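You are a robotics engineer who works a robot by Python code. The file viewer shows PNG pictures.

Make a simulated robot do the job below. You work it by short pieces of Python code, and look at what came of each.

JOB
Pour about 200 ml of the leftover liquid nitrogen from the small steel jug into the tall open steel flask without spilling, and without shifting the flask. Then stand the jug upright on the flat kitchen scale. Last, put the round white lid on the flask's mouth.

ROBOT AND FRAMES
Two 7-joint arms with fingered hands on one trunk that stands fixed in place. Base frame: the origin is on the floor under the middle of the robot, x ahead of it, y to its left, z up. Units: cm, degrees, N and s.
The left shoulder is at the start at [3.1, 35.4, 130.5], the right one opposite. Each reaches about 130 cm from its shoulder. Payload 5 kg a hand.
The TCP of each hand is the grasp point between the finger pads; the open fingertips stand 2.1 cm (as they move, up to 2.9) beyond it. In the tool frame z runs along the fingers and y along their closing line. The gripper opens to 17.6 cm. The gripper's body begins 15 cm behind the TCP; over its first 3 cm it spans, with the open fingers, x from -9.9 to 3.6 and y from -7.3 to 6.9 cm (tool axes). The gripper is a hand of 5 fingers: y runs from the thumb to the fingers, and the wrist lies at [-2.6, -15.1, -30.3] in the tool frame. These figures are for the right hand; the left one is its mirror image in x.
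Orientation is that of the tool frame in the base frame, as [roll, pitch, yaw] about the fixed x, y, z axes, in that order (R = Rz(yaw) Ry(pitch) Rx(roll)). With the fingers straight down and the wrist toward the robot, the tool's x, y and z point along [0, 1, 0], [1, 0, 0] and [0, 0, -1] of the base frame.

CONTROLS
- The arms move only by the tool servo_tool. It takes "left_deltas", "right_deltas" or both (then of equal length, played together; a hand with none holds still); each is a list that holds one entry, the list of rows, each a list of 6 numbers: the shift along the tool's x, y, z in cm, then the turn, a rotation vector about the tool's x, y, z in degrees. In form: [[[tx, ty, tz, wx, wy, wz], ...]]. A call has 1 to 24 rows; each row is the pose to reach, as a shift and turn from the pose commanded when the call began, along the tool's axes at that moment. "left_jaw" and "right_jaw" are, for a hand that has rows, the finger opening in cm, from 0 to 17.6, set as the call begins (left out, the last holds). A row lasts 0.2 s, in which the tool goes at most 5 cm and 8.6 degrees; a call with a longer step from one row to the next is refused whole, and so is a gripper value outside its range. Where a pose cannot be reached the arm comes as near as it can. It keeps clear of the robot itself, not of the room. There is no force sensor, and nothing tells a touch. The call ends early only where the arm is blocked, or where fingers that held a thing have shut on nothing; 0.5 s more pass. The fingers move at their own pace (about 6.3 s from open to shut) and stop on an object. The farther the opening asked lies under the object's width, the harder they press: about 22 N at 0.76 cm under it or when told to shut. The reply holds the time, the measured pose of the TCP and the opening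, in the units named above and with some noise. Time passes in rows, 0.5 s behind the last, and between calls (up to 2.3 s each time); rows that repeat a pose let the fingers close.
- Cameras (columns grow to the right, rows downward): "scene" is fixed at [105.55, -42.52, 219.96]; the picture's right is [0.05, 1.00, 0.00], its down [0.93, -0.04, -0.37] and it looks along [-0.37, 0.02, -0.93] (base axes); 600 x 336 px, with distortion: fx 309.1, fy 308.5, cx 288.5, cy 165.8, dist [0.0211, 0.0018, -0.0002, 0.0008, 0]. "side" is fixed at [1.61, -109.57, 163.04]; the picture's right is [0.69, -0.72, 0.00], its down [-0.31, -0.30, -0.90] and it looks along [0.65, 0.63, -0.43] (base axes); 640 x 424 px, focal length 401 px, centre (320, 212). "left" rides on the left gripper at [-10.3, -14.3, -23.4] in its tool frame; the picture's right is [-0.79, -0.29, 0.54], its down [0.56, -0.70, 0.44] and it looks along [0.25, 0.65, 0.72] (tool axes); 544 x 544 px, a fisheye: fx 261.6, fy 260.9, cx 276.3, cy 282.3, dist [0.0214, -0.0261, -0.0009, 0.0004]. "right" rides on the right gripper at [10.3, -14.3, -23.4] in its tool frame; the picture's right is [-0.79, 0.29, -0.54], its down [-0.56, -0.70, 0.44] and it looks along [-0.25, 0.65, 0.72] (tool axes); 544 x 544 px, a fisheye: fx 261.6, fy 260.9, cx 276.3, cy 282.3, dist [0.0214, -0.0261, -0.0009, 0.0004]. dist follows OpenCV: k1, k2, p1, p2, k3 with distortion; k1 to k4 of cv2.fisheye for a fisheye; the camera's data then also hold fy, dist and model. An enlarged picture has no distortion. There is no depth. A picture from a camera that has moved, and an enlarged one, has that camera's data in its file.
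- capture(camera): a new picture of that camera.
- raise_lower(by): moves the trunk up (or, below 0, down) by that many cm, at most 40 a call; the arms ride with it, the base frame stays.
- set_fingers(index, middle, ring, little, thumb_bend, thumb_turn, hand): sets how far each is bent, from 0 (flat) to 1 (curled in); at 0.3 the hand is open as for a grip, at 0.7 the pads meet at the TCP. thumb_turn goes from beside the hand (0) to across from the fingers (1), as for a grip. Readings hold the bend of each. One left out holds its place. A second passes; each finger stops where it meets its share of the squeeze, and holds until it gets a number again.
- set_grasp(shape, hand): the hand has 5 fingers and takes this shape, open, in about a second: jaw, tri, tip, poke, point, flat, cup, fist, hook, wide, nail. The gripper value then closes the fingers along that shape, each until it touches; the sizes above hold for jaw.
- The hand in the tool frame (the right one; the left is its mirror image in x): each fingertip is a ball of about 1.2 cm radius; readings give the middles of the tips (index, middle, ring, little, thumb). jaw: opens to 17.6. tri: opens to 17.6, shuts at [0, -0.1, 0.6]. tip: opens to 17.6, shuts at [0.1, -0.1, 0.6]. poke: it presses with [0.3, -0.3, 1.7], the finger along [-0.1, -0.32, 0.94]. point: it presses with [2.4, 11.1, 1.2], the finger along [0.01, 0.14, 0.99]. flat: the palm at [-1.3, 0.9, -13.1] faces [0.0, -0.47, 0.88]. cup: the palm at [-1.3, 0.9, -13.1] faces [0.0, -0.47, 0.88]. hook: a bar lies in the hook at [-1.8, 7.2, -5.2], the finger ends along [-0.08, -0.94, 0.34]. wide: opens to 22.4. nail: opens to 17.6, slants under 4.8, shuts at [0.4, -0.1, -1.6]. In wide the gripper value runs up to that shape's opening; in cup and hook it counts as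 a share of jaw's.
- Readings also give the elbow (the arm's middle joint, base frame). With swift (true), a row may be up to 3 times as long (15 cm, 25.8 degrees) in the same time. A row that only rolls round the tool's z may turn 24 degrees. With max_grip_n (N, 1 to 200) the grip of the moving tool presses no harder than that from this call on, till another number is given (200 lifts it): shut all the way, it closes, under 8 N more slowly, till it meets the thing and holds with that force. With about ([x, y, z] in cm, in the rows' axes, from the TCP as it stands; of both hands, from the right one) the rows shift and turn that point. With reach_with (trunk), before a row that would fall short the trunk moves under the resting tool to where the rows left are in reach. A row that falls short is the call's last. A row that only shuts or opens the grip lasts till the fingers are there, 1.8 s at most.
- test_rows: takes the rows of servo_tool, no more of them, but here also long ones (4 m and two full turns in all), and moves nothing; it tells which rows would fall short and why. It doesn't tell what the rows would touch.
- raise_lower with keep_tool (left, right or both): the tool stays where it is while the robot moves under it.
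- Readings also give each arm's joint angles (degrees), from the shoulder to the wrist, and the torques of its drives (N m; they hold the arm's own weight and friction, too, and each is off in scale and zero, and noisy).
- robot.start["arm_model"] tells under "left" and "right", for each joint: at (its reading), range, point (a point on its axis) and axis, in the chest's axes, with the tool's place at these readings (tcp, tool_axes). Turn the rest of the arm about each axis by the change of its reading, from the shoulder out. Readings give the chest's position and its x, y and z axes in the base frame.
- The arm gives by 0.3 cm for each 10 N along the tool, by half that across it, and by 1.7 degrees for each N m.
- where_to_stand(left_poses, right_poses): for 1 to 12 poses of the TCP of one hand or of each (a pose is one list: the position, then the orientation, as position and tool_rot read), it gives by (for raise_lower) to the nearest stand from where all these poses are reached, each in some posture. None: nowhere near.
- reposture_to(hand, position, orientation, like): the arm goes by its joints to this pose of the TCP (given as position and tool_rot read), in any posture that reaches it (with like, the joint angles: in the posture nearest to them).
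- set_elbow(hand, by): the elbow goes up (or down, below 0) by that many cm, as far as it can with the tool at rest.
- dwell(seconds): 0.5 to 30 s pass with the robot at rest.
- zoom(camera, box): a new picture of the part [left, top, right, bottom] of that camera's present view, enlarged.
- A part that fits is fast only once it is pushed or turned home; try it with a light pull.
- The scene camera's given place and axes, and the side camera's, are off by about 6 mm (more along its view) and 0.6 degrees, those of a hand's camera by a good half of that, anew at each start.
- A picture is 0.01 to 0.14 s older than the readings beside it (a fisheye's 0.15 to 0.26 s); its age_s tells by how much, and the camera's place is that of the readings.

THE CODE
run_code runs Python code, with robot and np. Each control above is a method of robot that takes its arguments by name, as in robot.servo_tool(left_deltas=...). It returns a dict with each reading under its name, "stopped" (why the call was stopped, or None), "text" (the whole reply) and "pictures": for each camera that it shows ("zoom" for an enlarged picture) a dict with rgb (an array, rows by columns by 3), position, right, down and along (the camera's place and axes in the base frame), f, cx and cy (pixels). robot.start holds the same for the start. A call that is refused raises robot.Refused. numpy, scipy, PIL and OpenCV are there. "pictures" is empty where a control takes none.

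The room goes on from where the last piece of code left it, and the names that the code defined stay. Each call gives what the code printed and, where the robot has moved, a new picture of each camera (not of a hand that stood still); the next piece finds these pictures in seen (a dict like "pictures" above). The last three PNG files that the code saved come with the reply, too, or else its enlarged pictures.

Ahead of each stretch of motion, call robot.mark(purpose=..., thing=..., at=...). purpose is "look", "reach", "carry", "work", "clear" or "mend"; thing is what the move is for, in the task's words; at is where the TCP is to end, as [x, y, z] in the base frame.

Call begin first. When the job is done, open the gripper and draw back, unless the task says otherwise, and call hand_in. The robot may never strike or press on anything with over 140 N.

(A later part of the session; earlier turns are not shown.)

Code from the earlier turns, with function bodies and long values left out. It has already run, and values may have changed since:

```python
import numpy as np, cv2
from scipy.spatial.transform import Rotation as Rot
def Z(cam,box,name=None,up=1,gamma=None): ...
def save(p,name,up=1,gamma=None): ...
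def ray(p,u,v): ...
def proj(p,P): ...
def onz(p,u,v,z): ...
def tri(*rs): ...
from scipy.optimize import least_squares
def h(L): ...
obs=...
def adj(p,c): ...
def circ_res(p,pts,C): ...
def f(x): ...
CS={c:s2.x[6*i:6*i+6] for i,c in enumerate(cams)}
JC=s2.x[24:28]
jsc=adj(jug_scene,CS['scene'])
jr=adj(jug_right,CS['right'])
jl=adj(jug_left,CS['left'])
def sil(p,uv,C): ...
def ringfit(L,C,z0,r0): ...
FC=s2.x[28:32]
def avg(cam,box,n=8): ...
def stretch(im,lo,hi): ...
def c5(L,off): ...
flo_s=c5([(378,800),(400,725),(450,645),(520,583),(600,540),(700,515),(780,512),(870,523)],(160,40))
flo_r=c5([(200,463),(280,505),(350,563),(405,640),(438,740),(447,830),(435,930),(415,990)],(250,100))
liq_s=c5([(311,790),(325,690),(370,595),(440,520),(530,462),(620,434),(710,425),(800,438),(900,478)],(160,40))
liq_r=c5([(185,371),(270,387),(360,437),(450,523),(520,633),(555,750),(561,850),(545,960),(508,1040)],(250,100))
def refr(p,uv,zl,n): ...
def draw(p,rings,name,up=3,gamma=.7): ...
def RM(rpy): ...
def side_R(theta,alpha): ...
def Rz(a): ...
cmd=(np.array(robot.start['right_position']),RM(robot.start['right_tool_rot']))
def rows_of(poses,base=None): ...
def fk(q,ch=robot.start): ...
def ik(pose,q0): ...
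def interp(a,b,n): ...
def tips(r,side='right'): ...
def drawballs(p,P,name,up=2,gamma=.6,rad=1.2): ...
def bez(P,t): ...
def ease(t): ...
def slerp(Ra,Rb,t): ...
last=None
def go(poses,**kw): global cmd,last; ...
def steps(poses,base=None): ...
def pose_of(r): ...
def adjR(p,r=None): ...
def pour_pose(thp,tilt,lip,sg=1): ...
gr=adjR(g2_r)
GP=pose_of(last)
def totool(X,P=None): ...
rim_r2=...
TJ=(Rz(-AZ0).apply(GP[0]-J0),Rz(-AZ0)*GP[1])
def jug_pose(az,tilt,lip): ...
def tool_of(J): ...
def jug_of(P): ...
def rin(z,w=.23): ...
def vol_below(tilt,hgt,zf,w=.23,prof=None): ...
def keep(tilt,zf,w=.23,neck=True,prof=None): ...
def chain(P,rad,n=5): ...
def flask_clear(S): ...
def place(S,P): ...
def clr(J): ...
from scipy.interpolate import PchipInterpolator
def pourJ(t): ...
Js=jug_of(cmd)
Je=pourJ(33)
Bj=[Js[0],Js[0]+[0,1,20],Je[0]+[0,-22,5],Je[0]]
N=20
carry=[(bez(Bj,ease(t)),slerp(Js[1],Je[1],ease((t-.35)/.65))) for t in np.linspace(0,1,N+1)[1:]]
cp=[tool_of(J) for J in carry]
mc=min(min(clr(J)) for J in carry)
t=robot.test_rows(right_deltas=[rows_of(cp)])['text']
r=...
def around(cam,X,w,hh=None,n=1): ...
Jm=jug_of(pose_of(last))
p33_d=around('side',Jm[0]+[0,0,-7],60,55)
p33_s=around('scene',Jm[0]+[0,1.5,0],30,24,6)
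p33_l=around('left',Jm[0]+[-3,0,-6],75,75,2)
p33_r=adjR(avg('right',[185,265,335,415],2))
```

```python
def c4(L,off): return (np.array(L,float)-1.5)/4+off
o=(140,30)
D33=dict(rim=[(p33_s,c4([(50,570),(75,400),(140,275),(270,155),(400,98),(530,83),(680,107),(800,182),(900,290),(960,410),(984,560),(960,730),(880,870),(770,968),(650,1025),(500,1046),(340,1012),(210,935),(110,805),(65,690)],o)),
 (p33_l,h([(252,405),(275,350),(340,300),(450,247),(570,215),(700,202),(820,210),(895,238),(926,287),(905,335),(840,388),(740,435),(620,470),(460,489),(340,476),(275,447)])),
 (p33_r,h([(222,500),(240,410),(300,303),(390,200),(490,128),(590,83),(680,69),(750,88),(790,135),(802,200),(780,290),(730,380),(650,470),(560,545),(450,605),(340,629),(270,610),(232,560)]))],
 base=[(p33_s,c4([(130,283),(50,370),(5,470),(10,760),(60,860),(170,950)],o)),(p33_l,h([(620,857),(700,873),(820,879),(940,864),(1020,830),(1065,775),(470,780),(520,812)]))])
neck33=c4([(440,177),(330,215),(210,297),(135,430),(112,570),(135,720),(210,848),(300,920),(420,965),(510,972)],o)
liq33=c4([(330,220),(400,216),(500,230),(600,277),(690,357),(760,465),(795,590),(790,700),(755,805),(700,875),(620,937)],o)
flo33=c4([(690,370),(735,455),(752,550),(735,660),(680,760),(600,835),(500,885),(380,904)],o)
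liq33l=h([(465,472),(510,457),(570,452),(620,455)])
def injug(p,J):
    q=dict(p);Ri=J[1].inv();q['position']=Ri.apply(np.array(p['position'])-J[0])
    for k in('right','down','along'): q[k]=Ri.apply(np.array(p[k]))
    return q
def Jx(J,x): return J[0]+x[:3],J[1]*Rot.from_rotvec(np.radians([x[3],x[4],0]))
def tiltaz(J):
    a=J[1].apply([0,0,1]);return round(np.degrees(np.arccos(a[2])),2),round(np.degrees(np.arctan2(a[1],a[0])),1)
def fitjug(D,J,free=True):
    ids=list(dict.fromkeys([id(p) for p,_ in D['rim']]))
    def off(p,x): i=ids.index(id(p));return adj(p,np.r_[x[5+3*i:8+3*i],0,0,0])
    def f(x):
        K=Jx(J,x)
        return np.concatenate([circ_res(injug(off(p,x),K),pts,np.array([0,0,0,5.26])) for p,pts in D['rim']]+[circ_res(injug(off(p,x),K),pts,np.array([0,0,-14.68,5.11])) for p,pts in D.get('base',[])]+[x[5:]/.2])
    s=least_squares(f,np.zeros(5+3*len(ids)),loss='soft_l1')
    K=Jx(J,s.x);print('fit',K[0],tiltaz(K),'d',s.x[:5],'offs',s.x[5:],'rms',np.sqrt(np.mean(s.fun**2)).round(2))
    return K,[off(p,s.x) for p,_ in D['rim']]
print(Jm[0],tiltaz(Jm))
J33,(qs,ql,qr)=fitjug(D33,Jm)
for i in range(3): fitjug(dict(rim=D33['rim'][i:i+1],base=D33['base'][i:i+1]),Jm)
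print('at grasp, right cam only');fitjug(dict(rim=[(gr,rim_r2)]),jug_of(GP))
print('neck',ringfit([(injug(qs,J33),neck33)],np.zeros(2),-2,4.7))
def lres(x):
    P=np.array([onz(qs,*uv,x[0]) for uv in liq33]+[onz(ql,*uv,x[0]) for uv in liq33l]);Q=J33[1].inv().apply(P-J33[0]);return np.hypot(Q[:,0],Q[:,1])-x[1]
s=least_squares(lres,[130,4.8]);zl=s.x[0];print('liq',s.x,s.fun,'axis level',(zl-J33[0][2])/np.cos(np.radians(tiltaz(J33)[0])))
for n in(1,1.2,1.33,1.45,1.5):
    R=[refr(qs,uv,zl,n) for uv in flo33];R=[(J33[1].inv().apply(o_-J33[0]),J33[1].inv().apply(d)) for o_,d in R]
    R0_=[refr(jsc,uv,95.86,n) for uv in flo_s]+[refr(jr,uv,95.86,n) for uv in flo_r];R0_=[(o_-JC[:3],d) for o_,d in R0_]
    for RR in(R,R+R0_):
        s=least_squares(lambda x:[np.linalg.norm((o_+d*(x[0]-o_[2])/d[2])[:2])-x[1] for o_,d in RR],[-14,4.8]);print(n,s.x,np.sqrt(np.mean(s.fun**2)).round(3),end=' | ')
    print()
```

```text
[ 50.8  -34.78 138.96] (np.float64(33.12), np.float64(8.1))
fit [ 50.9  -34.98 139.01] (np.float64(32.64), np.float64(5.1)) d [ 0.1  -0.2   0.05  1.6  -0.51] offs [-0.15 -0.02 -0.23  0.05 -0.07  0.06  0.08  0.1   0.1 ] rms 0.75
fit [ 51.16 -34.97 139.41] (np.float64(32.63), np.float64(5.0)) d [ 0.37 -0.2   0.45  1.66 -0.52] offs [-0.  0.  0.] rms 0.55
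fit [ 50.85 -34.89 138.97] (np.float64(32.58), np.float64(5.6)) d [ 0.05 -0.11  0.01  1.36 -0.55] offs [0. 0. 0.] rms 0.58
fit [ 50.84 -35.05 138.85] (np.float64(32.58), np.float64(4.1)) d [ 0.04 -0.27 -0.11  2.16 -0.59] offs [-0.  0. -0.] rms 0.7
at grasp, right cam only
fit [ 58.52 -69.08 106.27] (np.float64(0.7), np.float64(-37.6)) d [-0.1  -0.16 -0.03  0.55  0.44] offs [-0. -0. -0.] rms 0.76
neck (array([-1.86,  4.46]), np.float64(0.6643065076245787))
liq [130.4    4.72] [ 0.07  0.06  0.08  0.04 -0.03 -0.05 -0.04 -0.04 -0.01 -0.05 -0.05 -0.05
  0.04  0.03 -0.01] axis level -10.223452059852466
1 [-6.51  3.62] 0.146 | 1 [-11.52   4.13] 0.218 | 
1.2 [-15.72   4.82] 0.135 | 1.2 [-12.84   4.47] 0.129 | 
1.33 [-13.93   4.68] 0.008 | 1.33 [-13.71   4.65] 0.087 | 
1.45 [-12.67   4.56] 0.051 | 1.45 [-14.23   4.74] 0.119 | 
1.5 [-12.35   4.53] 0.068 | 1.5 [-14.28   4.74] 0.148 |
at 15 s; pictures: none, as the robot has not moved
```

```python
def own(p,rim,J):
    q=injug(p,J)
    s=least_squares(lambda x:np.r_[circ_res(adj(q,np.r_[x,0,0,0]),rim,np.array([0,0,0,5.26])),x/.3],np.zeros(3));print('own off',s.x)
    return adj(q,np.r_[s.x,0,0,0])
JU=(JC[:3],Rot.identity())
rim_s5=c5([(70,530),(90,380),(160,255),(270,150),(400,92),(520,75),(680,97),(820,175),(920,295),(960,450),(930,610),(850,735),(720,835),(560,890),(440,897),(280,858),(160,770),(95,660)],(160,40))
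rim_r5=c5([(103,560),(125,390),(200,240),(320,130),(440,72),(550,60),(690,95),(820,180),(940,320),(1010,460),(1040,620),(1015,800),(940,950),(820,1055),(700,1098),(580,1103),(440,1070),(300,985),(190,850),(120,690)],(250,100))
V=[(own(jsc,rim_s5,JU),liq_s,flo_s,np.array([0,0,1.])),(own(jr,rim_r5,JU),liq_r,flo_r,np.array([0,0,1.])),
   (own(jl,obs['jugrim'][3][2],JU),h([(640,641),(690,638),(760,650),(812,675)]),[],np.array([0,0,1.])),
   (own(p33_s,D33['rim'][0][1],J33),liq33,flo33,J33[1].inv().apply([0,0,1])),(own(p33_l,D33['rim'][1][1],J33),liq33l,[],J33[1].inv().apply([0,0,1]))]
def hitcyl(o_,d,r):
    a=d[:2]@d[:2];b=o_[:2]@d[:2];c=o_[:2]@o_[:2]-r*r;return o_+d*(-b+np.sqrt(max(b*b-a*c,0)))/a
for r_ in(4.6,4.68,4.76,4.9):
    print('r',r_)
    for q,L,F,n in V: print('  ',np.array([hitcyl(*ray(q,*uv),r_)@n/n[2] for uv in L]))
def allres(x):
    lev,rl,zf,rf=x;out=[]
    for q,L,F,n in V:
        for uv in L:
            o_,d=ray(q,*uv);X=o_+d*(lev*n[2]-o_@n)/(d@n);out.append(np.hypot(*X[:2])-rl)
        for uv in F:
            o_,d=ray(q,*uv);X=o_+d*(lev*n[2]-o_@n)/(d@n);t=(d-n*(d@n))/1.33;d2=t-n*np.sqrt(1-t@t);Y=X+d2*(zf-X[2])/d2[2];out.append(np.hypot(*Y[:2])-rf)
    return np.array(out)
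s=least_squares(allres,[-10,4.7,-13.9,4.7]);print(s.x,np.sqrt(np.mean(s.fun**2)),s.fun)
```

```text
own off [-0.12 -0.05 -0.4 ]
own off [ 0.16 -0.13 -0.35]
own off [ 0.01 -0.09 -0.12]
own off [-0.01  0.   -0.37]
own off [ 0.03 -0.13  0.03]
r 4.6
   [-9.39 -9.37 -9.37 -9.47 -9.51 -9.62 -9.66 -9.73 -9.57]
   [ -9.8   -9.85 -10.04 -10.12 -10.01  -9.9   -9.77  -9.48  -9.33]
   [-10.16  -9.97  -9.97 -10.02]
   [-6.46 -7.75 -8.29 -9.01 -9.61 -9.78 -9.73 -9.7  -9.34 -9.48 -9.21]
   [-10.1   -9.98 -10.   -10.05]
r 4.68
   [-9.72 -9.61 -9.56 -9.64 -9.68 -9.8  -9.86 -9.97 -9.94]
   [-10.08 -10.06 -10.21 -10.27 -10.16 -10.06  -9.94  -9.7   -9.62]
   [-10.28 -10.07 -10.07 -10.13]
   [ -8.15  -8.86  -9.07  -9.62 -10.14 -10.28 -10.23 -10.25  -9.98 -10.27
 -10.33]
   [-10.22 -10.1  -10.11 -10.16]
r 4.76
   [-10.05  -9.84  -9.76  -9.82  -9.85  -9.98 -10.05 -10.2  -10.29]
   [-10.35 -10.26 -10.38 -10.42 -10.3  -10.21 -10.11  -9.91  -9.9 ]
   [-10.39 -10.17 -10.17 -10.25]
   [ -9.67  -9.92  -9.84 -10.23 -10.67 -10.77 -10.73 -10.79 -10.62 -11.04
 -11.41]
   [-10.34 -10.21 -10.22 -10.27]
r 4.9
   [-10.59 -10.24 -10.09 -10.12 -10.15 -10.29 -10.4  -10.61 -10.86]
   [-10.8  -10.61 -10.67 -10.67 -10.55 -10.47 -10.41 -10.27 -10.36]
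   [-10.59 -10.35 -10.34 -10.45]
   [-12.08 -11.69 -11.14 -11.29 -11.59 -11.64 -11.61 -11.74 -11.72 -12.37
 -13.21]
   [-10.55 -10.4  -10.41 -10.46]
[-10.18   4.75 -13.88   4.66] 0.07783695333557718 [ 0.04  0.13  0.19  0.18  0.16  0.1   0.06  0.   -0.02  0.    0.07  0.11
  0.08  0.05  0.   -0.01  0.07 -0.04 -0.02 -0.09 -0.12 -0.06 -0.01  0.04
  0.11  0.09 -0.06 -0.03  0.04  0.06 -0.01 -0.08 -0.15 -0.21 -0.14  0.02
  0.02 -0.04  0.04  0.03  0.04  0.   -0.07 -0.09 -0.08 -0.08 -0.05 -0.08
 -0.08 -0.01  0.01  0.02  0.01  0.   -0.    0.    0.01 -0.1  -0.01 -0.02
 -0.05]
at 15 s; pictures: none, as the robot has not moved
```

```python
def mk(rl): return lambda z,w:np.interp(z,[-15,-5,-3.5,-1.9,-1.0,0],[4.69,4.69,4.6,4.46,4.52,rl])
for rl in(4.76,5.0,5.26):
    print(rl,round(vol_below(0,-10.1,-13.9,prof=mk(rl))),[(t,round(keep(t,-13.9,prof=mk(rl))),round(keep(t,-13.9,neck=False,prof=mk(rl)))) for t in(60,62,64,66,68,72,76,78,80,81,82,84)])
TJ0=TJ
TJ=(J33[1].inv().apply(cmd[0]-J33[0]),J33[1].inv()*cmd[1])
def tilt_path(t0,t1,n):
    Jn=jug_of(cmd);Jp=pourJ(t0);dp=Jn[0]-Jp[0];dr=(Jn[1]*Jp[1].inv()).as_rotvec();out=[]
    for s in np.linspace(0,1,n+1)[1:]:
        e=0.5*s+0.5*ease(s);J=pourJ(t0+(t1-t0)*e);k=1-ease(s*1.3)
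        out.append((J[0]+dp*k,Rot.from_rotvec(dr*k)*J[1]))
    return out
path=tilt_path(33,60,10);print([clr(J) for J in path],steps([tool_of(J) for J in path]))
robot.mark(purpose='work',thing='pour the liquid nitrogen from the small steel jug into the tall open steel flask',at=list(map(float,tool_of(pourJ(80))[0])))
def look():
    global Jm
    Jm=jug_of(cmd);lip=Jm[0]+Jm[1].apply([5.2,0,0])
    a=around('scene',lip+[-1,0,0],45,34,2);save(a,'a.png',2,.7)
    b=around('left',Jm[0]+[-2,0,-5],85,85);save(b,'b.png',2,.6)
    c=adjR(Z('right',[170,230,350,410]));save(c,'c.png',2,.6)
    return a,b,c
if min(min(clr(J)) for J in path)>1.0:
    r=go([tool_of(J) for J in path]);L60=look()
```

```text
4.76 263 [(60, 394, 394), (62, 356, 356), (64, 320, 320), (66, 284, 284), (68, 249, 249), (72, 184, 184), (76, 126, 126), (78, 102, 99), (80, 80, 75), (81, 69, 64), (82, 60, 53), (84, 42, 34)]
5.0 263 [(60, 369, 369), (62, 331, 331), (64, 295, 295), (66, 263, 259), (68, 232, 225), (72, 176, 162), (76, 125, 106), (78, 102, 81), (80, 80, 58), (81, 70, 48), (82, 60, 38), (84, 42, 21)]
5.26 263 [(60, 358, 343), (62, 325, 305), (64, 293, 269), (66, 262, 234), (68, 232, 201), (72, 176, 140), (76, 125, 87), (78, 102, 63), (80, 80, 43), (81, 70, 34), (82, 60, 25), (84, 42, 11)]
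[(np.float64(4.1), np.float64(2.8)), (np.float64(4.1), np.float64(2.7)), (np.float64(4.1), np.float64(2.6)), (np.float64(4.1), np.float64(2.4)), (np.float64(4.2), np.float64(2.2)), (np.float64(4.2), np.float64(2.0)), (np.float64(4.3), np.float64(1.8)), (np.float64(4.4), np.float64(1.7)), (np.float64(4.5), np.float64(1.5)), (np.float64(4.6), np.float64(1.5))] (np.float64(0.3719163346133972), np.float64(3.434504210482867))
t 18.0 stopped None pos [51.11, -33.97, 134.23] err [-0.19 -0.06 -0.1 ] [-0.18 -0.16  0.22] open 9.22 q [0.2, 118.0, 21.4, 115.2, 148.2, -72.3, 83.4] elbow [7.13, -79.06, 154.86]
at 19 s; pictures: scene, right, side, a.png, b.png, c.png
```

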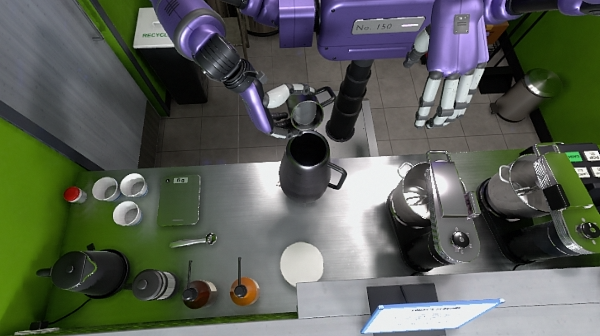

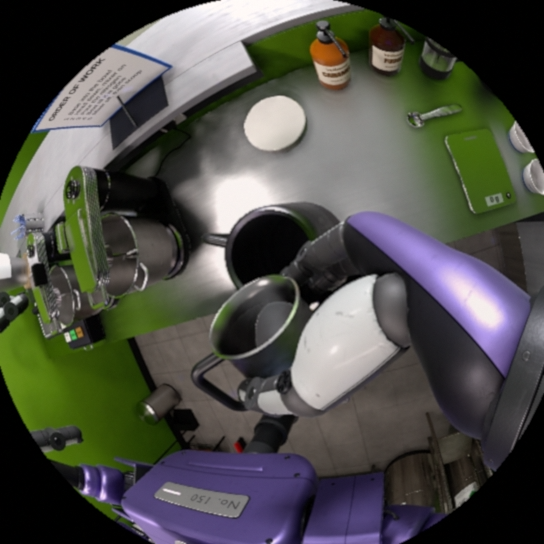

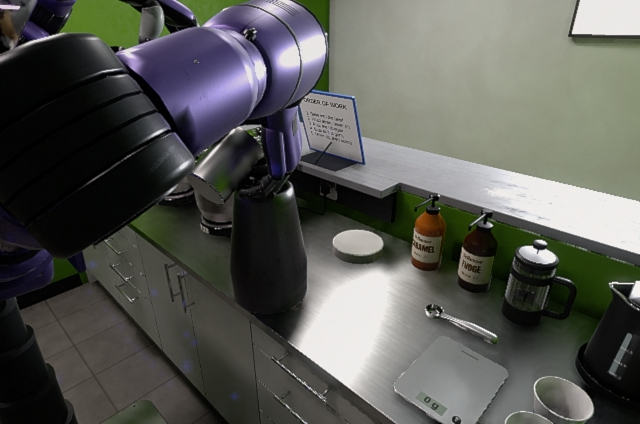

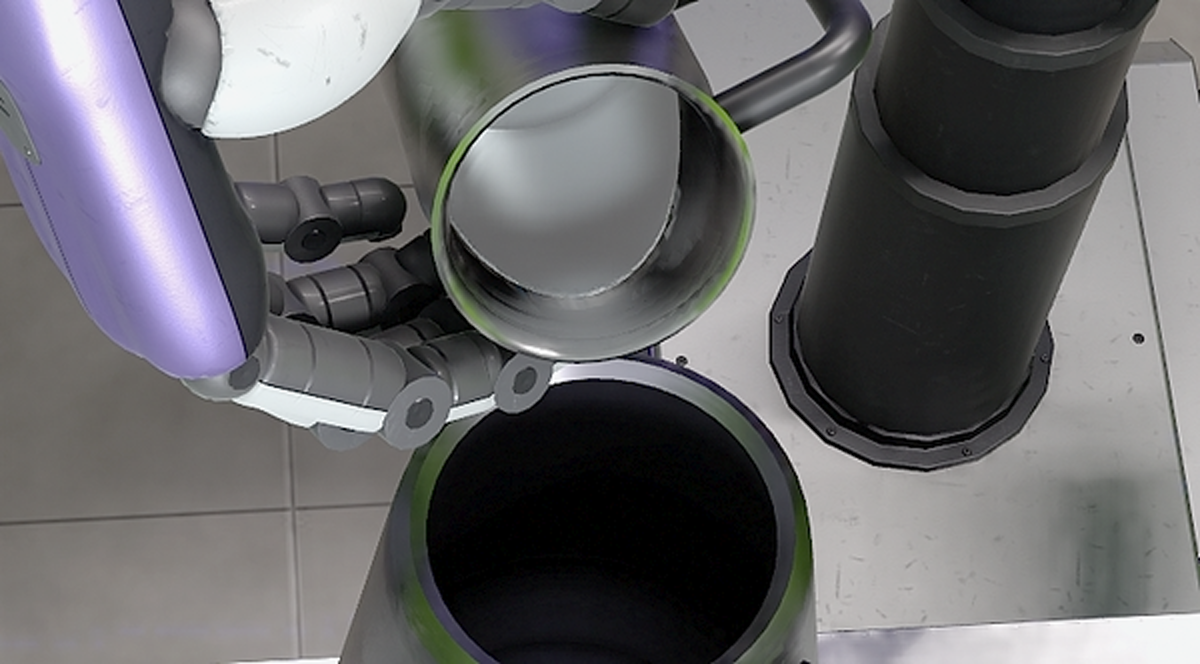

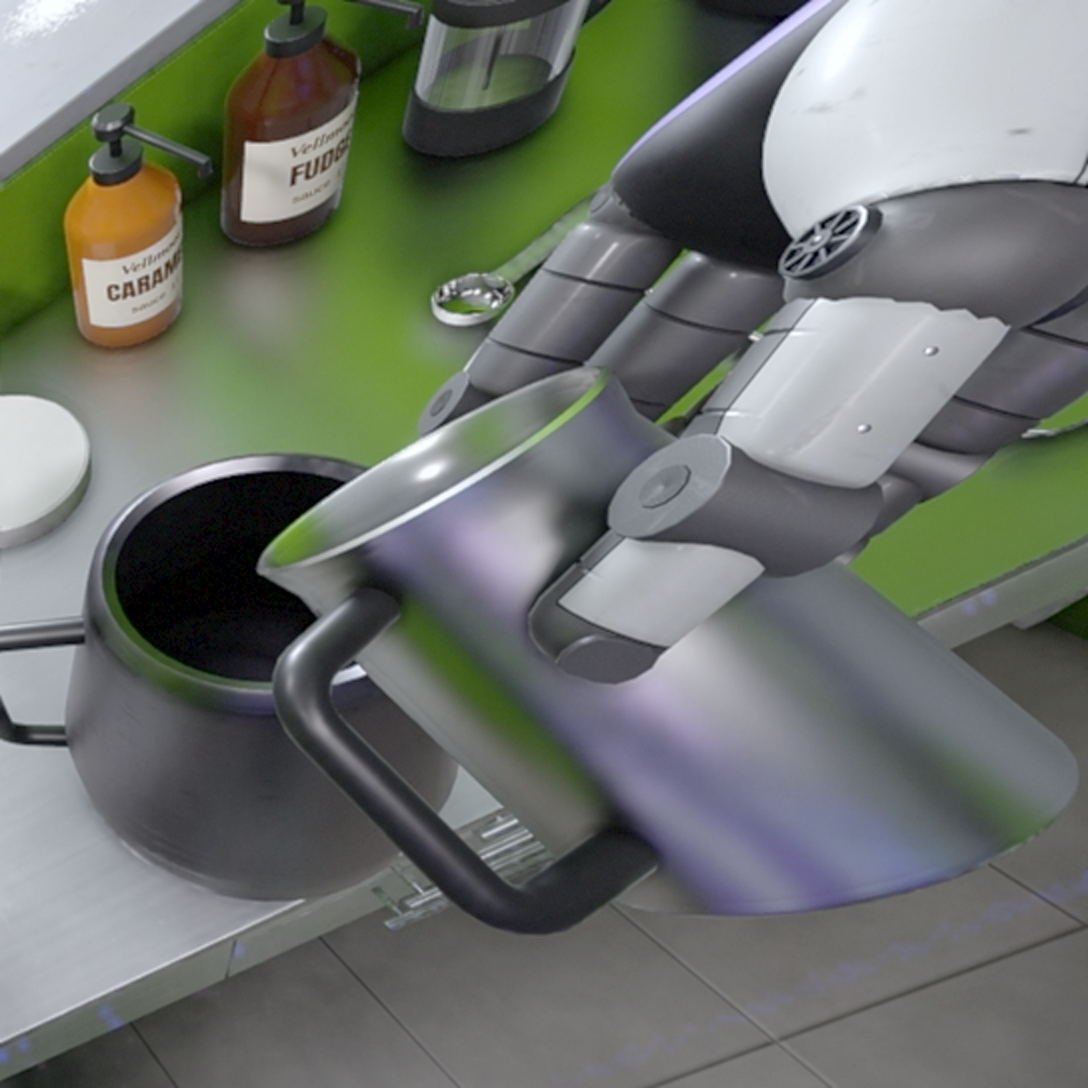

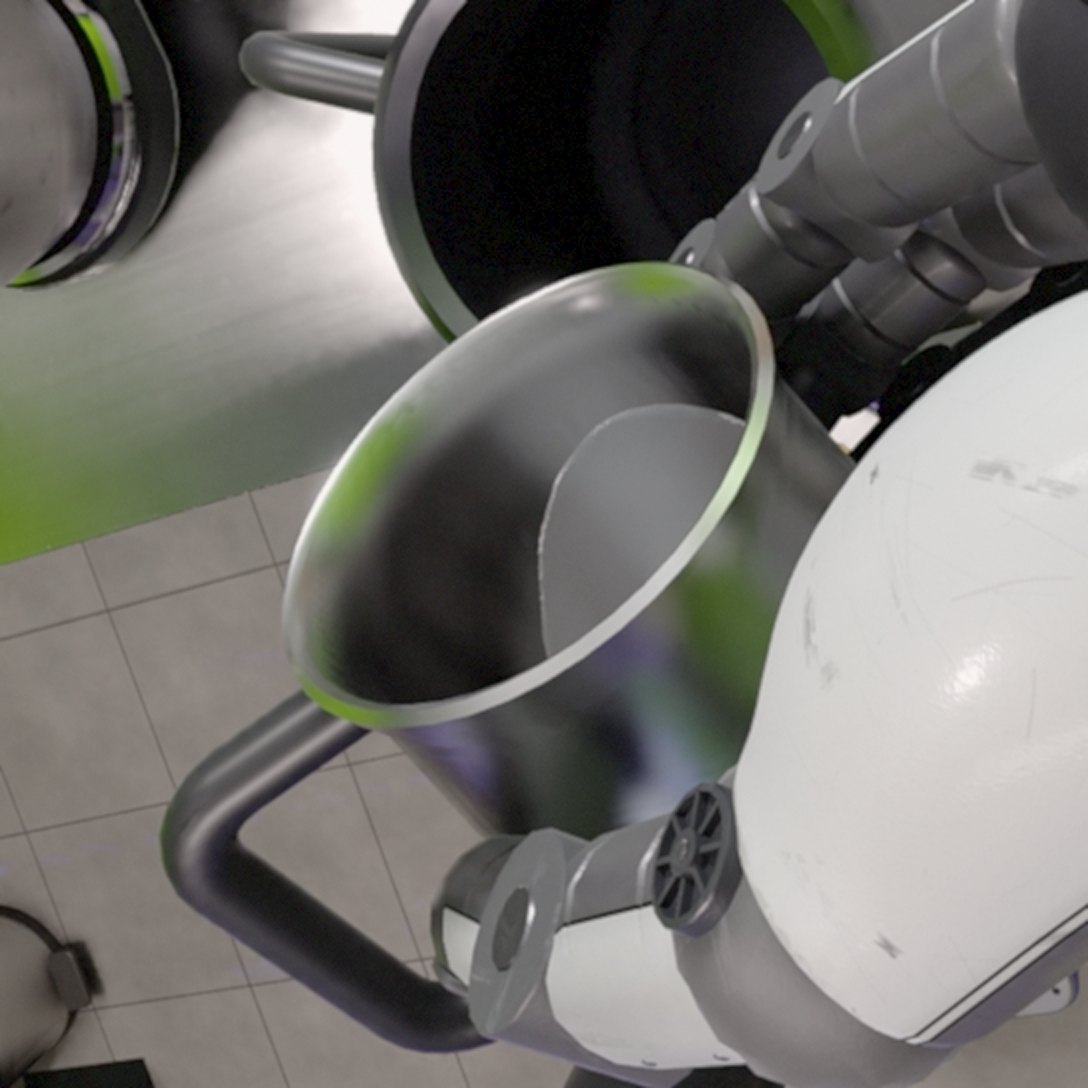

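```python
a,b,c=L60
D60=dict(rim=[(a,h([(430,235),(445,170),(490,112),(550,75),(620,63),(690,85),(740,135),(757,195),(745,260),(705,315),(650,349),(580,361),(510,345),(455,300)])),
(b,h([(256,568),(290,527),(360,475),(450,420),(540,379),(592,367),(570,420),(490,475),(400,528),(320,562)])),
(c,h([(281,620),(300,535),(360,430),(450,341),(550,283),(650,261),(720,277),(765,320),(778,380),(760,460),(715,540),(640,620),(540,690),(430,724),(370,728),(315,700)]))],
base=[(b,h([(660,910),(760,915),(880,897),(990,860),(1060,812),(1078,770)]))])
print(Jm[0],tiltaz(Jm))
J60,(qs,ql,qr)=fitjug(D60,Jm)
print('lip',J60[0]+J60[1].apply([5.2,0,0]),'flask',FC)
PROF=mk(5.0)
def liqvol(q,J,pts):
    t=tiltaz(J)[0];n=J[1].inv().apply([0,0,1]);qq=injug(q,J);hs=[];zs=[]
    for uv in pts:
        o_,d=ray(qq,*uv);s0=-o_[2]/d[2];X=o_+d*np.linspace(s0+1.5,s0+20,4000)[:,None]
        k=np.argmax(np.hypot(X[:,0],X[:,1])>PROF(X[:,2],0));hs.append(X[k]@n);zs.append(X[k,2])
    print('h',np.array(hs),'z',np.array(zs),'V',round(vol_below(t,np.median(hs),-13.9,prof=PROF)))
liqvol(qs,J60,h([(679,100),(680,170),(668,225),(640,270),(605,292),(560,296),(510,280),(470,250)]))
liqvol(qr,J60,h([(547,650),(539,560),(553,480),(590,432),(630,410),(680,405),(735,418)]))
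s=least_squares(lambda C:circ_res(qr,h([(465,0),(425,70),(412,150),(425,240),(470,315),(790,8),(828,70)]),np.r_[C,6.13]),FC[:3]);print('flask by hand cam',s.x)
sd=around('side',Jm[0]+[-3,0,-6],55,45);save(sd,'a.png',2,.55)
path=tilt_path(60,82,22)
print(robot.test_rows(right_deltas=[rows_of([tool_of(J) for J in path])])['text'])
```

```text
[ 55.3  -33.98 137.33] (np.float64(60.0), np.float64(8.0))
fit [ 55.01 -34.03 137.19] (np.float64(58.19), np.float64(5.6)) d [-0.29 -0.05 -0.14  2.04 -1.83] offs [ 0.06 -0.12  0.12  0.08  0.04 -0.06 -0.16  0.07 -0.05] rms 0.99
lip [ 57.73 -33.65 132.77] flask [ 59.87 -33.34 124.14   6.13]
h [-5.73 -5.66 -5.62 -5.59 -5.65 -5.72 -5.55 -5.08] z [-9.54 -7.1  -5.29 -3.9  -3.4  -3.54 -4.1  -4.77] V 251
h [-5.59 -5.6  -5.58 -5.67 -5.69 -5.7  -5.66] z [-7.1  -5.38 -4.02 -3.48 -3.4  -3.67 -4.24] V 249
flask by hand cam [ 59.87 -33.45 124.47]
every row is in reach
right fingertips at the last pose, as now bent (base frame): [[54.1, -34.4, 128.9], [51.6, -35.9, 128.5], [49.3, -37.8, 128.8], [47.9, -40.7, 129.8], [51.2, -31.6, 140.1]]
at 19 s; pictures: scene, side, a.png
```

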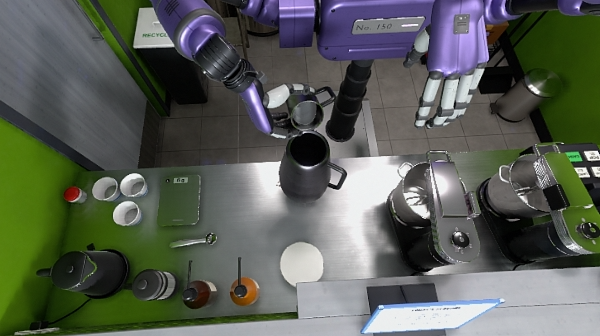

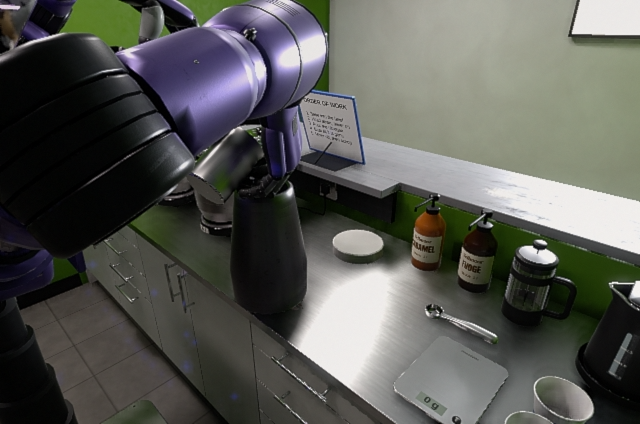

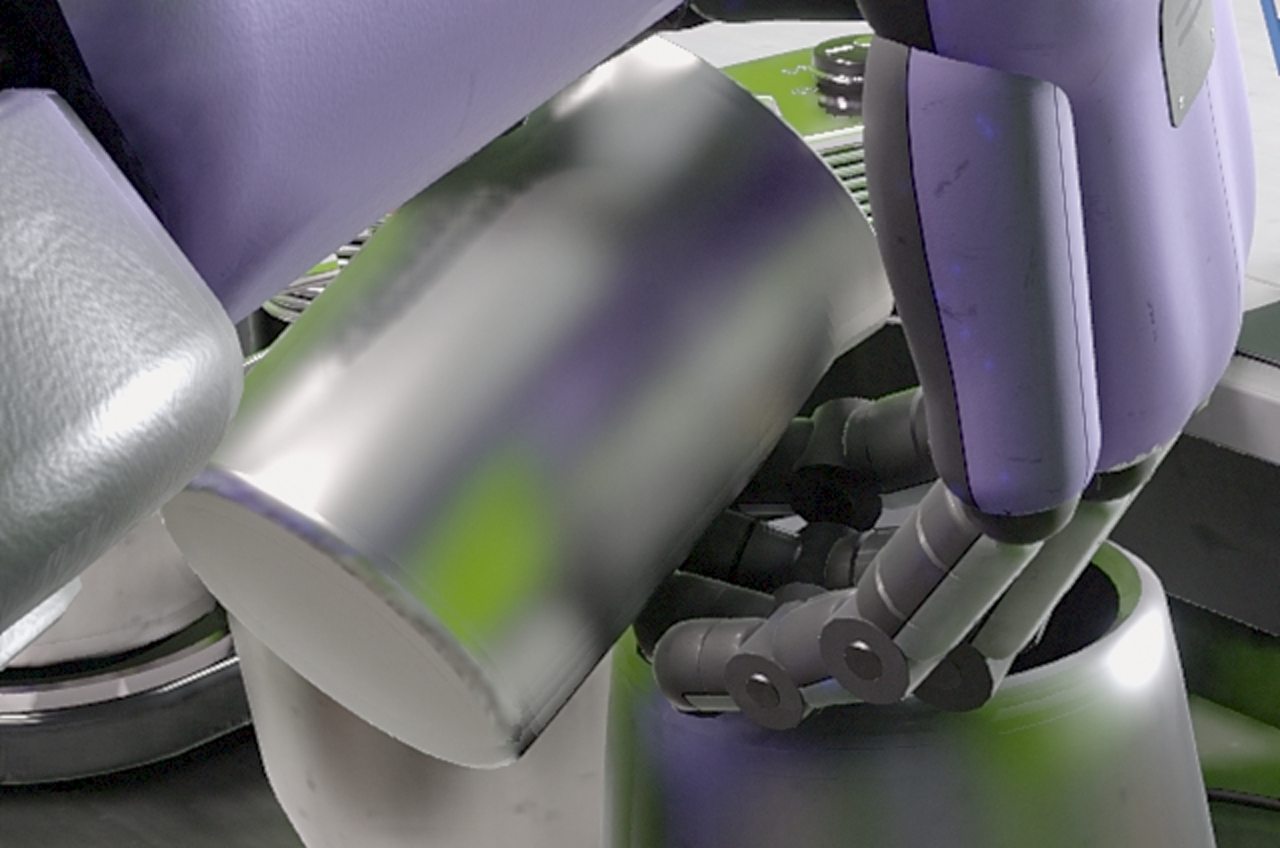

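```python
TJ=(J60[1].inv().apply(cmd[0]-J60[0]),J60[1].inv()*cmd[1])
# re-spin the jug frame about its axis so that x is the true downhill side
def respin(J):
    t,az=tiltaz(J);return J[0],Rz(az)*Rot.from_euler('y',t,degrees=True)
def setTJ(J):
    global TJ
    TJ=(J[1].inv().apply(cmd[0]-J[0]),J[1].inv()*cmd[1])
setTJ(respin(J60));AZ=5.6;dv=np.array([np.cos(np.radians(AZ)),np.sin(np.radians(AZ)),0])
path=tilt_path(58.2,75,20);print(min(min(clr(J)) for J in path),steps([tool_of(J) for J in path]))
if min(min(clr(J)) for J in path)>1.0:
    r=go([tool_of(J) for J in path],right_jaw=8.1);print(r['right_fingertips']);L75=look()
```

```text
1.4 (np.float64(0.08428665509717224), np.float64(1.0488197825000038))
t 23.5 stopped None pos [52.32, -33.81, 134.58] err [-0.19 -0.23 -0.05] [-0.25  0.03  0.06] open 9.08 q [-15.0, 123.3, 31.0, 105.0, 154.7, -84.6, 87.6] elbow [14.73, -75.9, 157.24]
[[1.05, 5.74, 0.66], [-1.91, 6.03, 0.67], [-4.79, 5.76, 0.11], [-7.39, 5.5, -2.07], [0.05, -6.12, 0.48]]
at 28 s; pictures: scene, right, side, a.png, b.png, c.png
```

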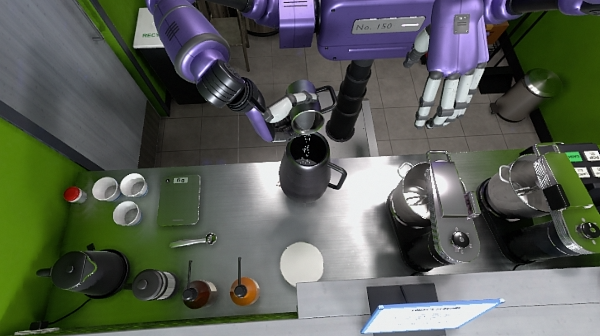

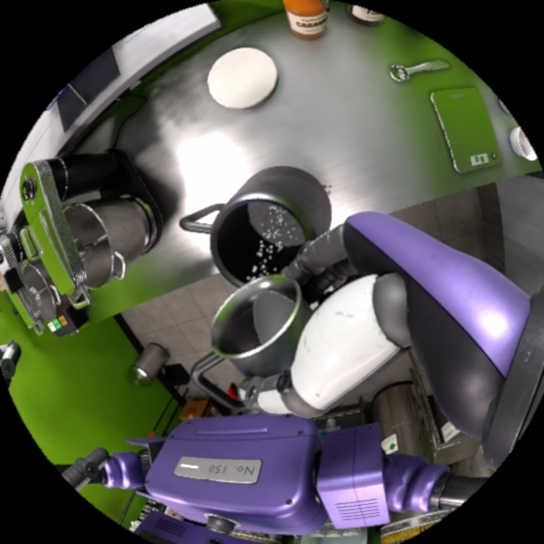

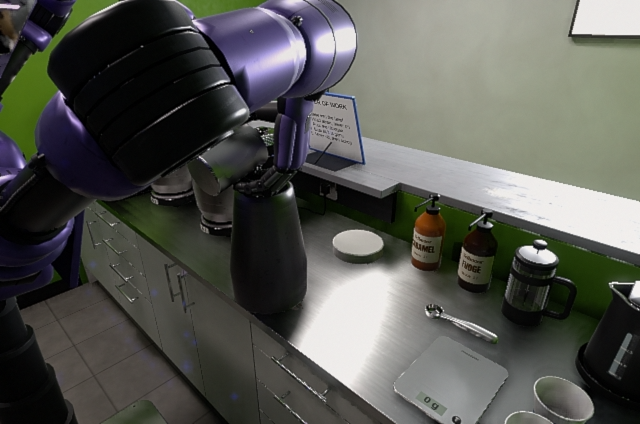

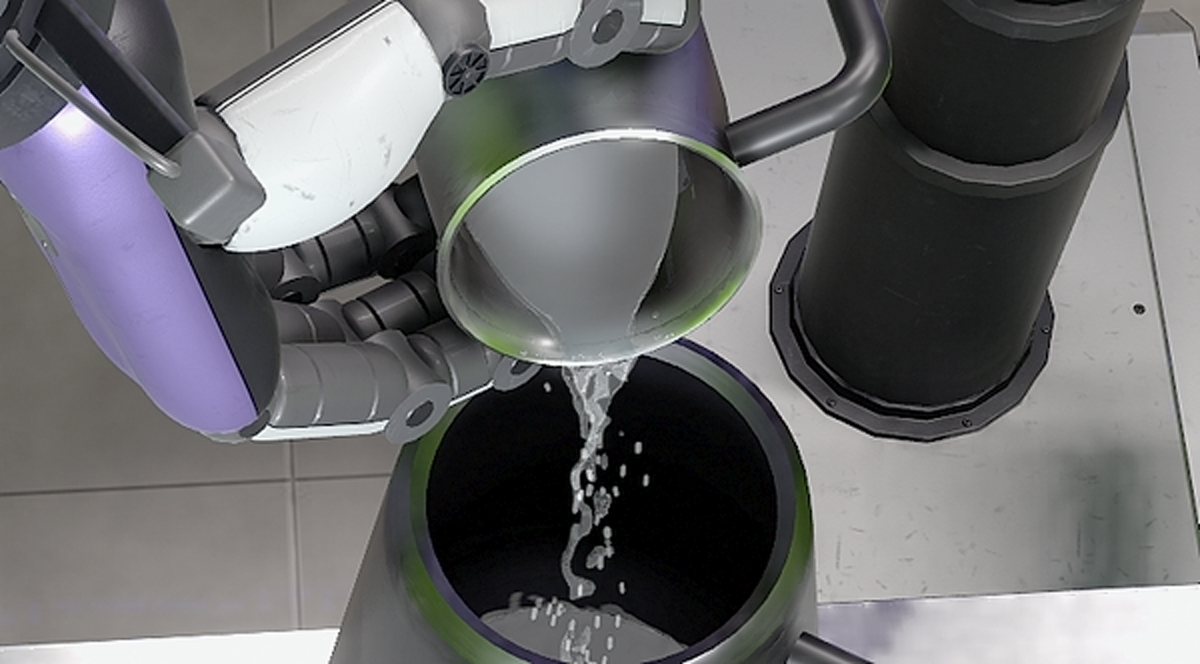

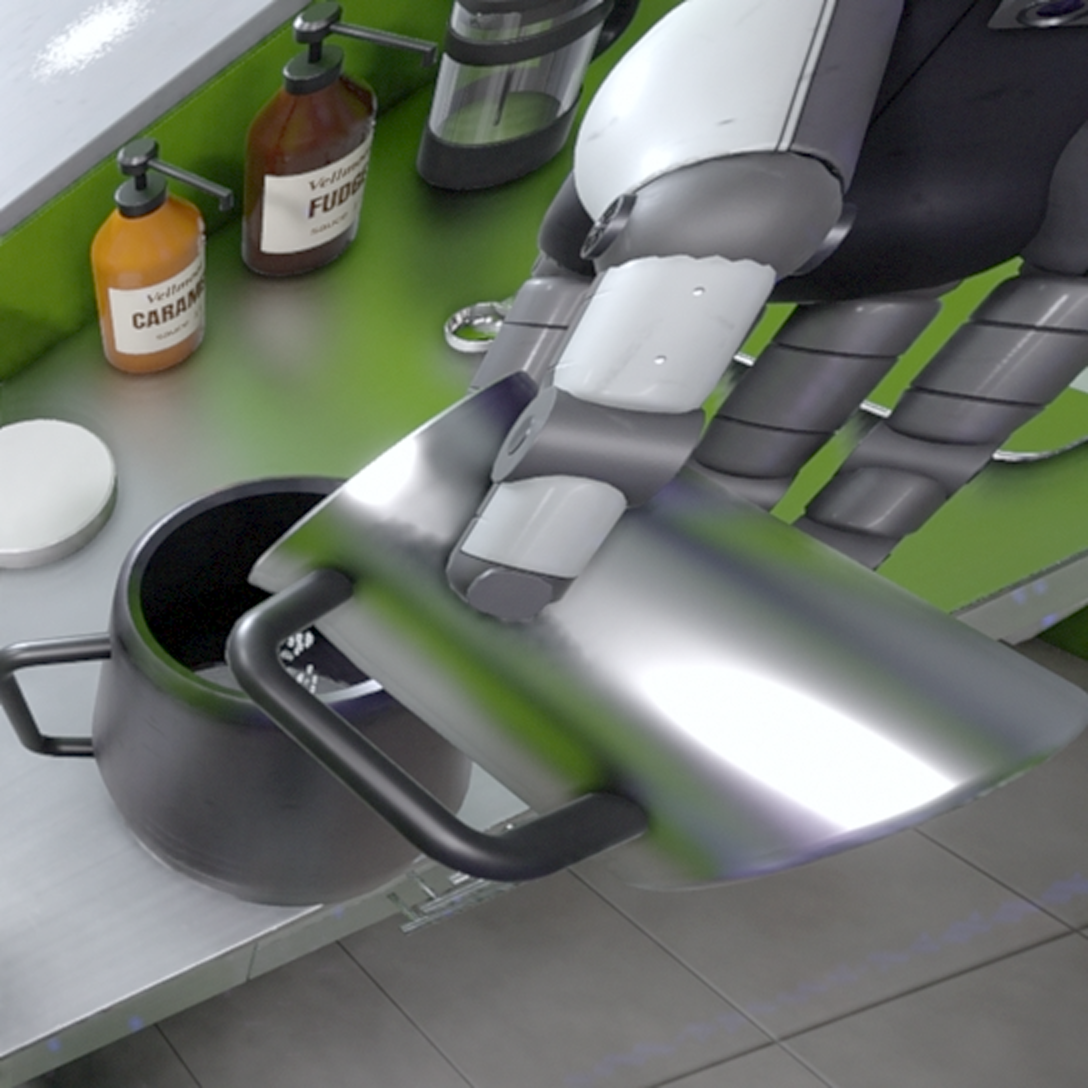

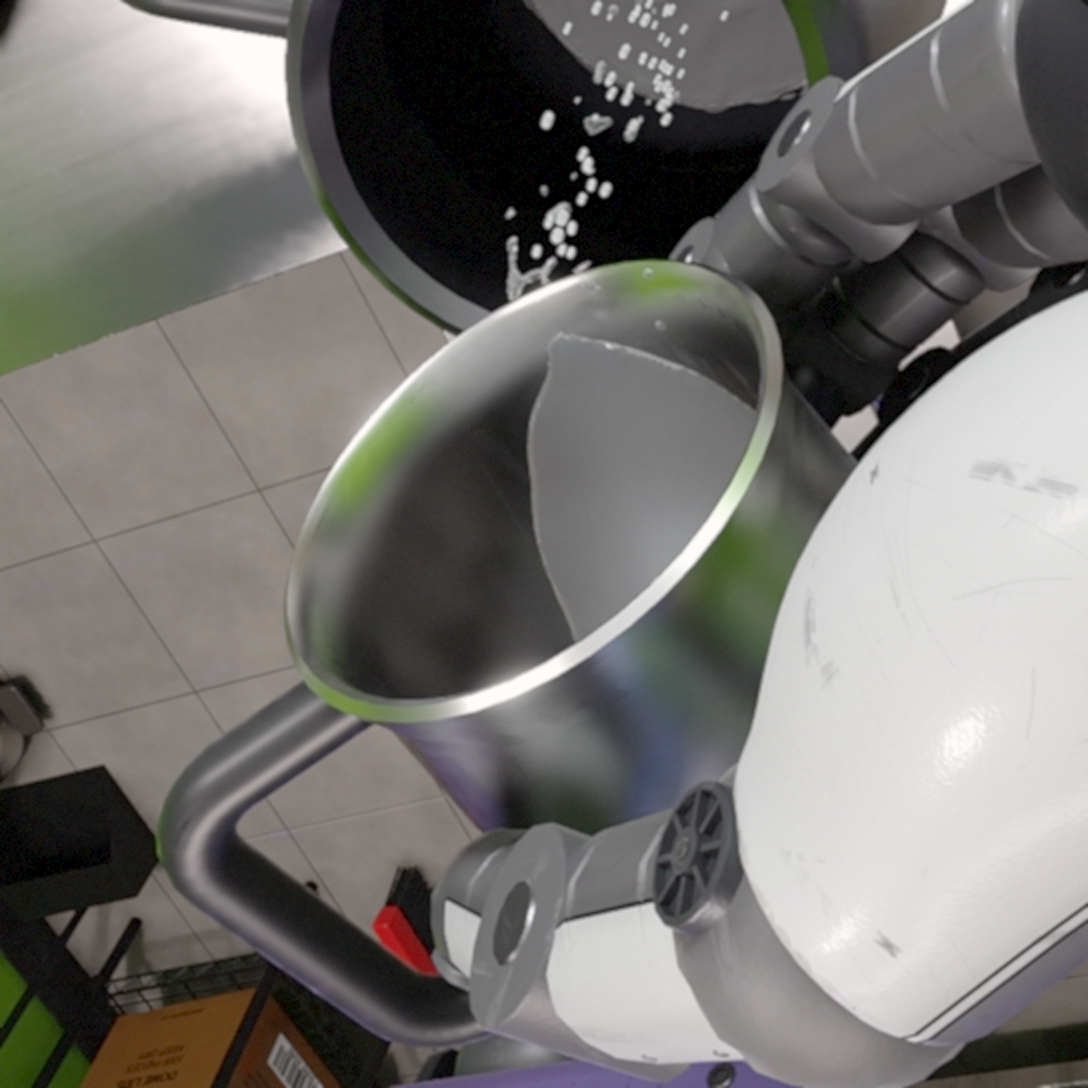

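```python
a,b,c=L75
D75=dict(rim=[(a,h([(435,262),(452,213),(500,168),(560,139),(630,127),(700,141),(748,180),(763,228),(745,282),(700,328),(640,357),(570,366),(500,352),(452,312)])),
(b,h([(248,578),(275,543),(340,487),(430,421),(500,378)])),
(c,h([(285,610),(303,528),(362,428),(450,341),(550,281),(650,259),(725,273),(770,315),(784,372),(768,450),(722,530),(645,612),(545,683),(435,718),(372,722),(318,695)]))],
base=[(b,h([(640,887),(700,886),(800,861),(900,826),(1000,783),(1070,742)]))])
def circ_res(p,pts,C):
    a_=np.linspace(0,2*np.pi,1441);Q=proj(p,np.c_[C[0]+C[3]*np.cos(a_),C[1]+C[3]*np.sin(a_),C[2]+0*a_])
    M=(Q[1:]+Q[:-1])/2;T=Q[1:]-Q[:-1];T/=np.linalg.norm(T,axis=1)[:,None]
    k=np.argmin(np.linalg.norm(pts[:,None]-M[None],axis=2),1);e=pts-M[k]
    return e[:,0]*T[k,1]-e[:,1]*T[k,0]
print(Jm[0],tiltaz(Jm))
J75,(qs,ql,qr)=fitjug(D75,Jm)
fitjug(dict(rim=D75['rim'][::2]),Jm)
print('lip',J75[0]+respin(J75)[1].apply([5.2,0,0]),'flask',FC)
liqvol(qr,J75,h([(573,635),(545,570),(531,500),(529,430),(545,375),(555,338),(600,342),(660,358),(720,386),(752,406)]))
liqvol(qs,J75,h([(677,160),(674,215),(660,270),(640,310),(545,315),(510,275),(485,240)]))
print('keep',keep(tiltaz(J75)[0],-13.9,prof=PROF))
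c2=adjR(Z('right',[190,170,370,350]));save(c2,'c.png',2,.6)
a2=around('scene',J75[0]+[2,0,-4],32,26);save(a2,'a.png',2,.7)
```

```text
[ 56.89 -33.63 136.31] (np.float64(75.0), np.float64(5.6))
fit [ 56.86 -33.88 136.36] (np.float64(75.68), np.float64(4.5)) d [-0.03 -0.25  0.05  1.06  0.67] offs [ 0.01 -0.   -0.01  0.12 -0.04 -0.14 -0.13  0.04  0.15] rms 0.61
fit [ 56.9  -33.89 136.24] (np.float64(75.58), np.float64(4.5)) d [ 0.01 -0.26 -0.06  1.04  0.58] offs [ 0.09 -0.02 -0.05 -0.09  0.02  0.05] rms 0.63
lip [ 58.14 -33.78 131.32] flask [ 59.87 -33.34 124.14   6.13]
h [-4.6  -4.53 -4.59 -4.58 -4.63 -4.65 -4.65 -4.57 -4.45 -4.34] z [-7.67 -5.78 -4.08 -2.52 -1.52 -0.86 -1.32 -2.08 -3.06 -3.65] V 133
h [-4.31 -4.28 -4.26 -4.38 -4.47 -4.54 -4.53] z [-6.55 -4.49 -2.51 -1.24 -1.53 -3.19 -4.58] V 153
keep 128.76781340827537
at 32 s; pictures: c.png, a.png
```

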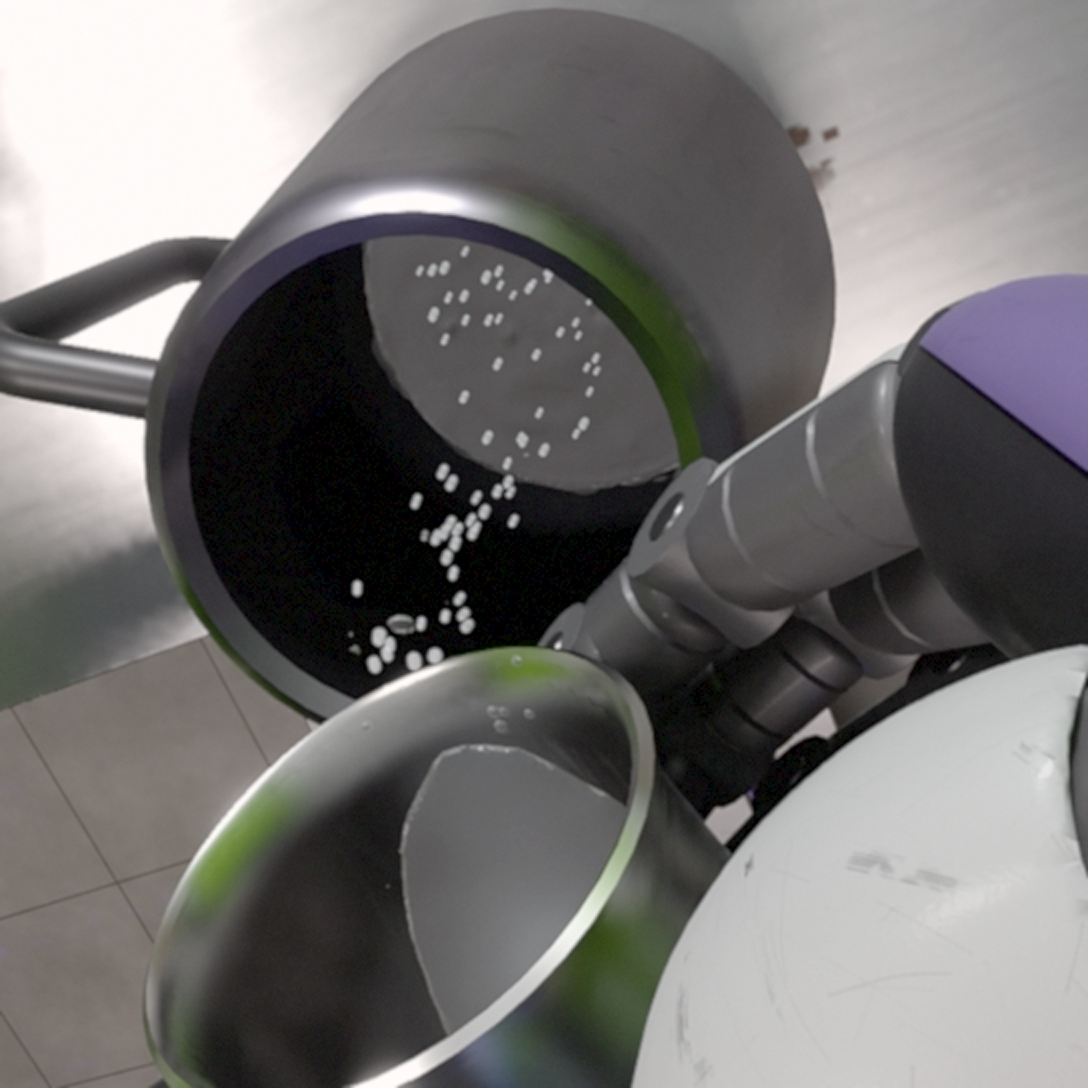

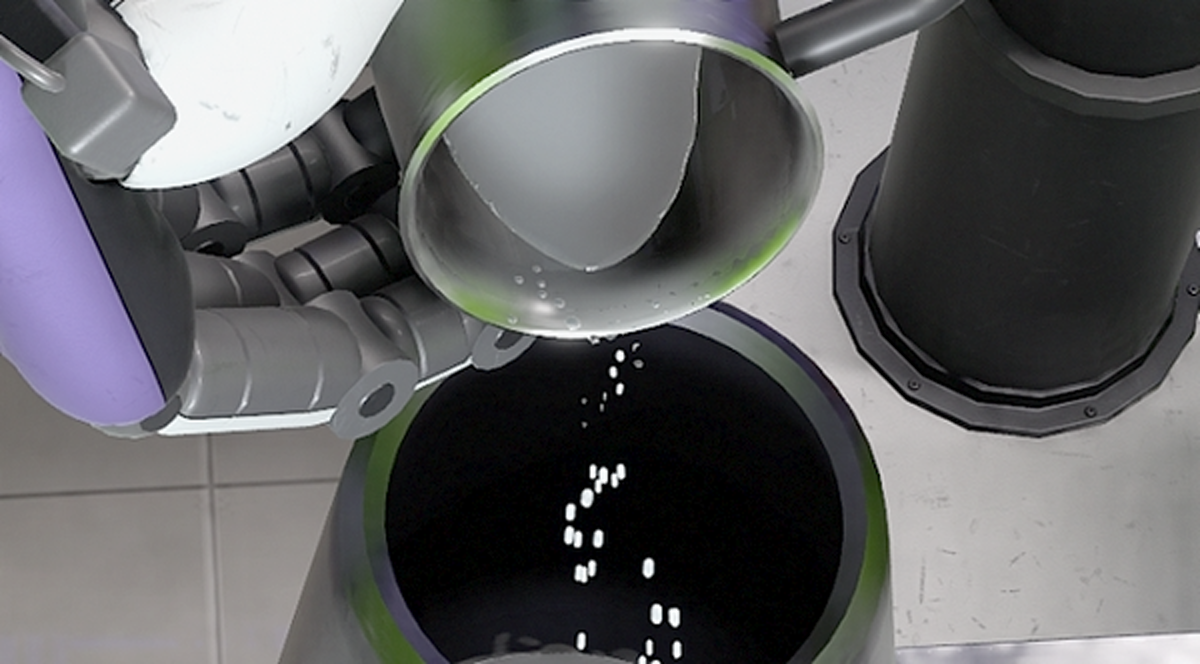

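```python
offr=np.array(qr['position'])-np.array(c['position'])
liqvol(adj(c2,np.r_[offr,0,0,0]),J75,h([(450,1030),(420,965),(405,900),(402,840),(415,790),(440,755),(485,745),(530,755),(580,782),(620,803)]))
liqvol(a2,J75,h([(701,55),(697,130),(680,185),(655,230),(625,260),(592,270),(550,255),(500,215),(460,165)]))
setTJ(respin(J75));AZ=4.5;dv=np.array([np.cos(np.radians(AZ)),np.sin(np.radians(AZ)),0])
lipf=PchipInterpolator([0,15,32,50,63,72,75.7,80,90],[[-11,140],[-7.5,138.7],[-4.5,136.4],[-2.6,134],[-1.7,132.6],[-1.1,131.8],[-0.9,131.4],[-0.7,131.0],[-0.6,130.4]])
path=tilt_path(75.68,80,7);print(min(min(clr(J)) for J in path),steps([tool_of(J) for J in path]))
if min(min(clr(J)) for J in path)>1.0:
    r=go([tool_of(J) for J in path])
    c3=adjR(Z('right',[170,230,350,410]));save(c3,'c.png',2,.6)
```

```text
h [-4.81 -4.68 -4.7  -4.7  -4.71 -4.73 -4.71 -4.69 -4.75 -4.59] z [-7.9  -5.98 -4.39 -3.05 -2.12 -1.62 -1.78 -2.32 -3.3  -3.94] V 122
h [-4.7  -4.65 -4.7  -4.71 -4.72 -4.74 -4.74 -4.73 -4.64] z [-7.35 -5.15 -3.69 -2.51 -1.78 -1.63 -2.18 -3.46 -4.94] V 121
1.3 (np.float64(0.3301981109809186), np.float64(0.7682798833819229))
t 36.7 stopped None pos [53.68, -33.24, 134.69] err [-0.12 -0.07 -0.03] [ 0.08 -0.07 -0.09] open 9.07 q [-20.7, 124.5, 35.6, 101.3, 155.8, -88.1, 89.4] elbow [17.56, -74.99, 156.79]
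at 38 s; pictures: scene, right, side, c.png
```

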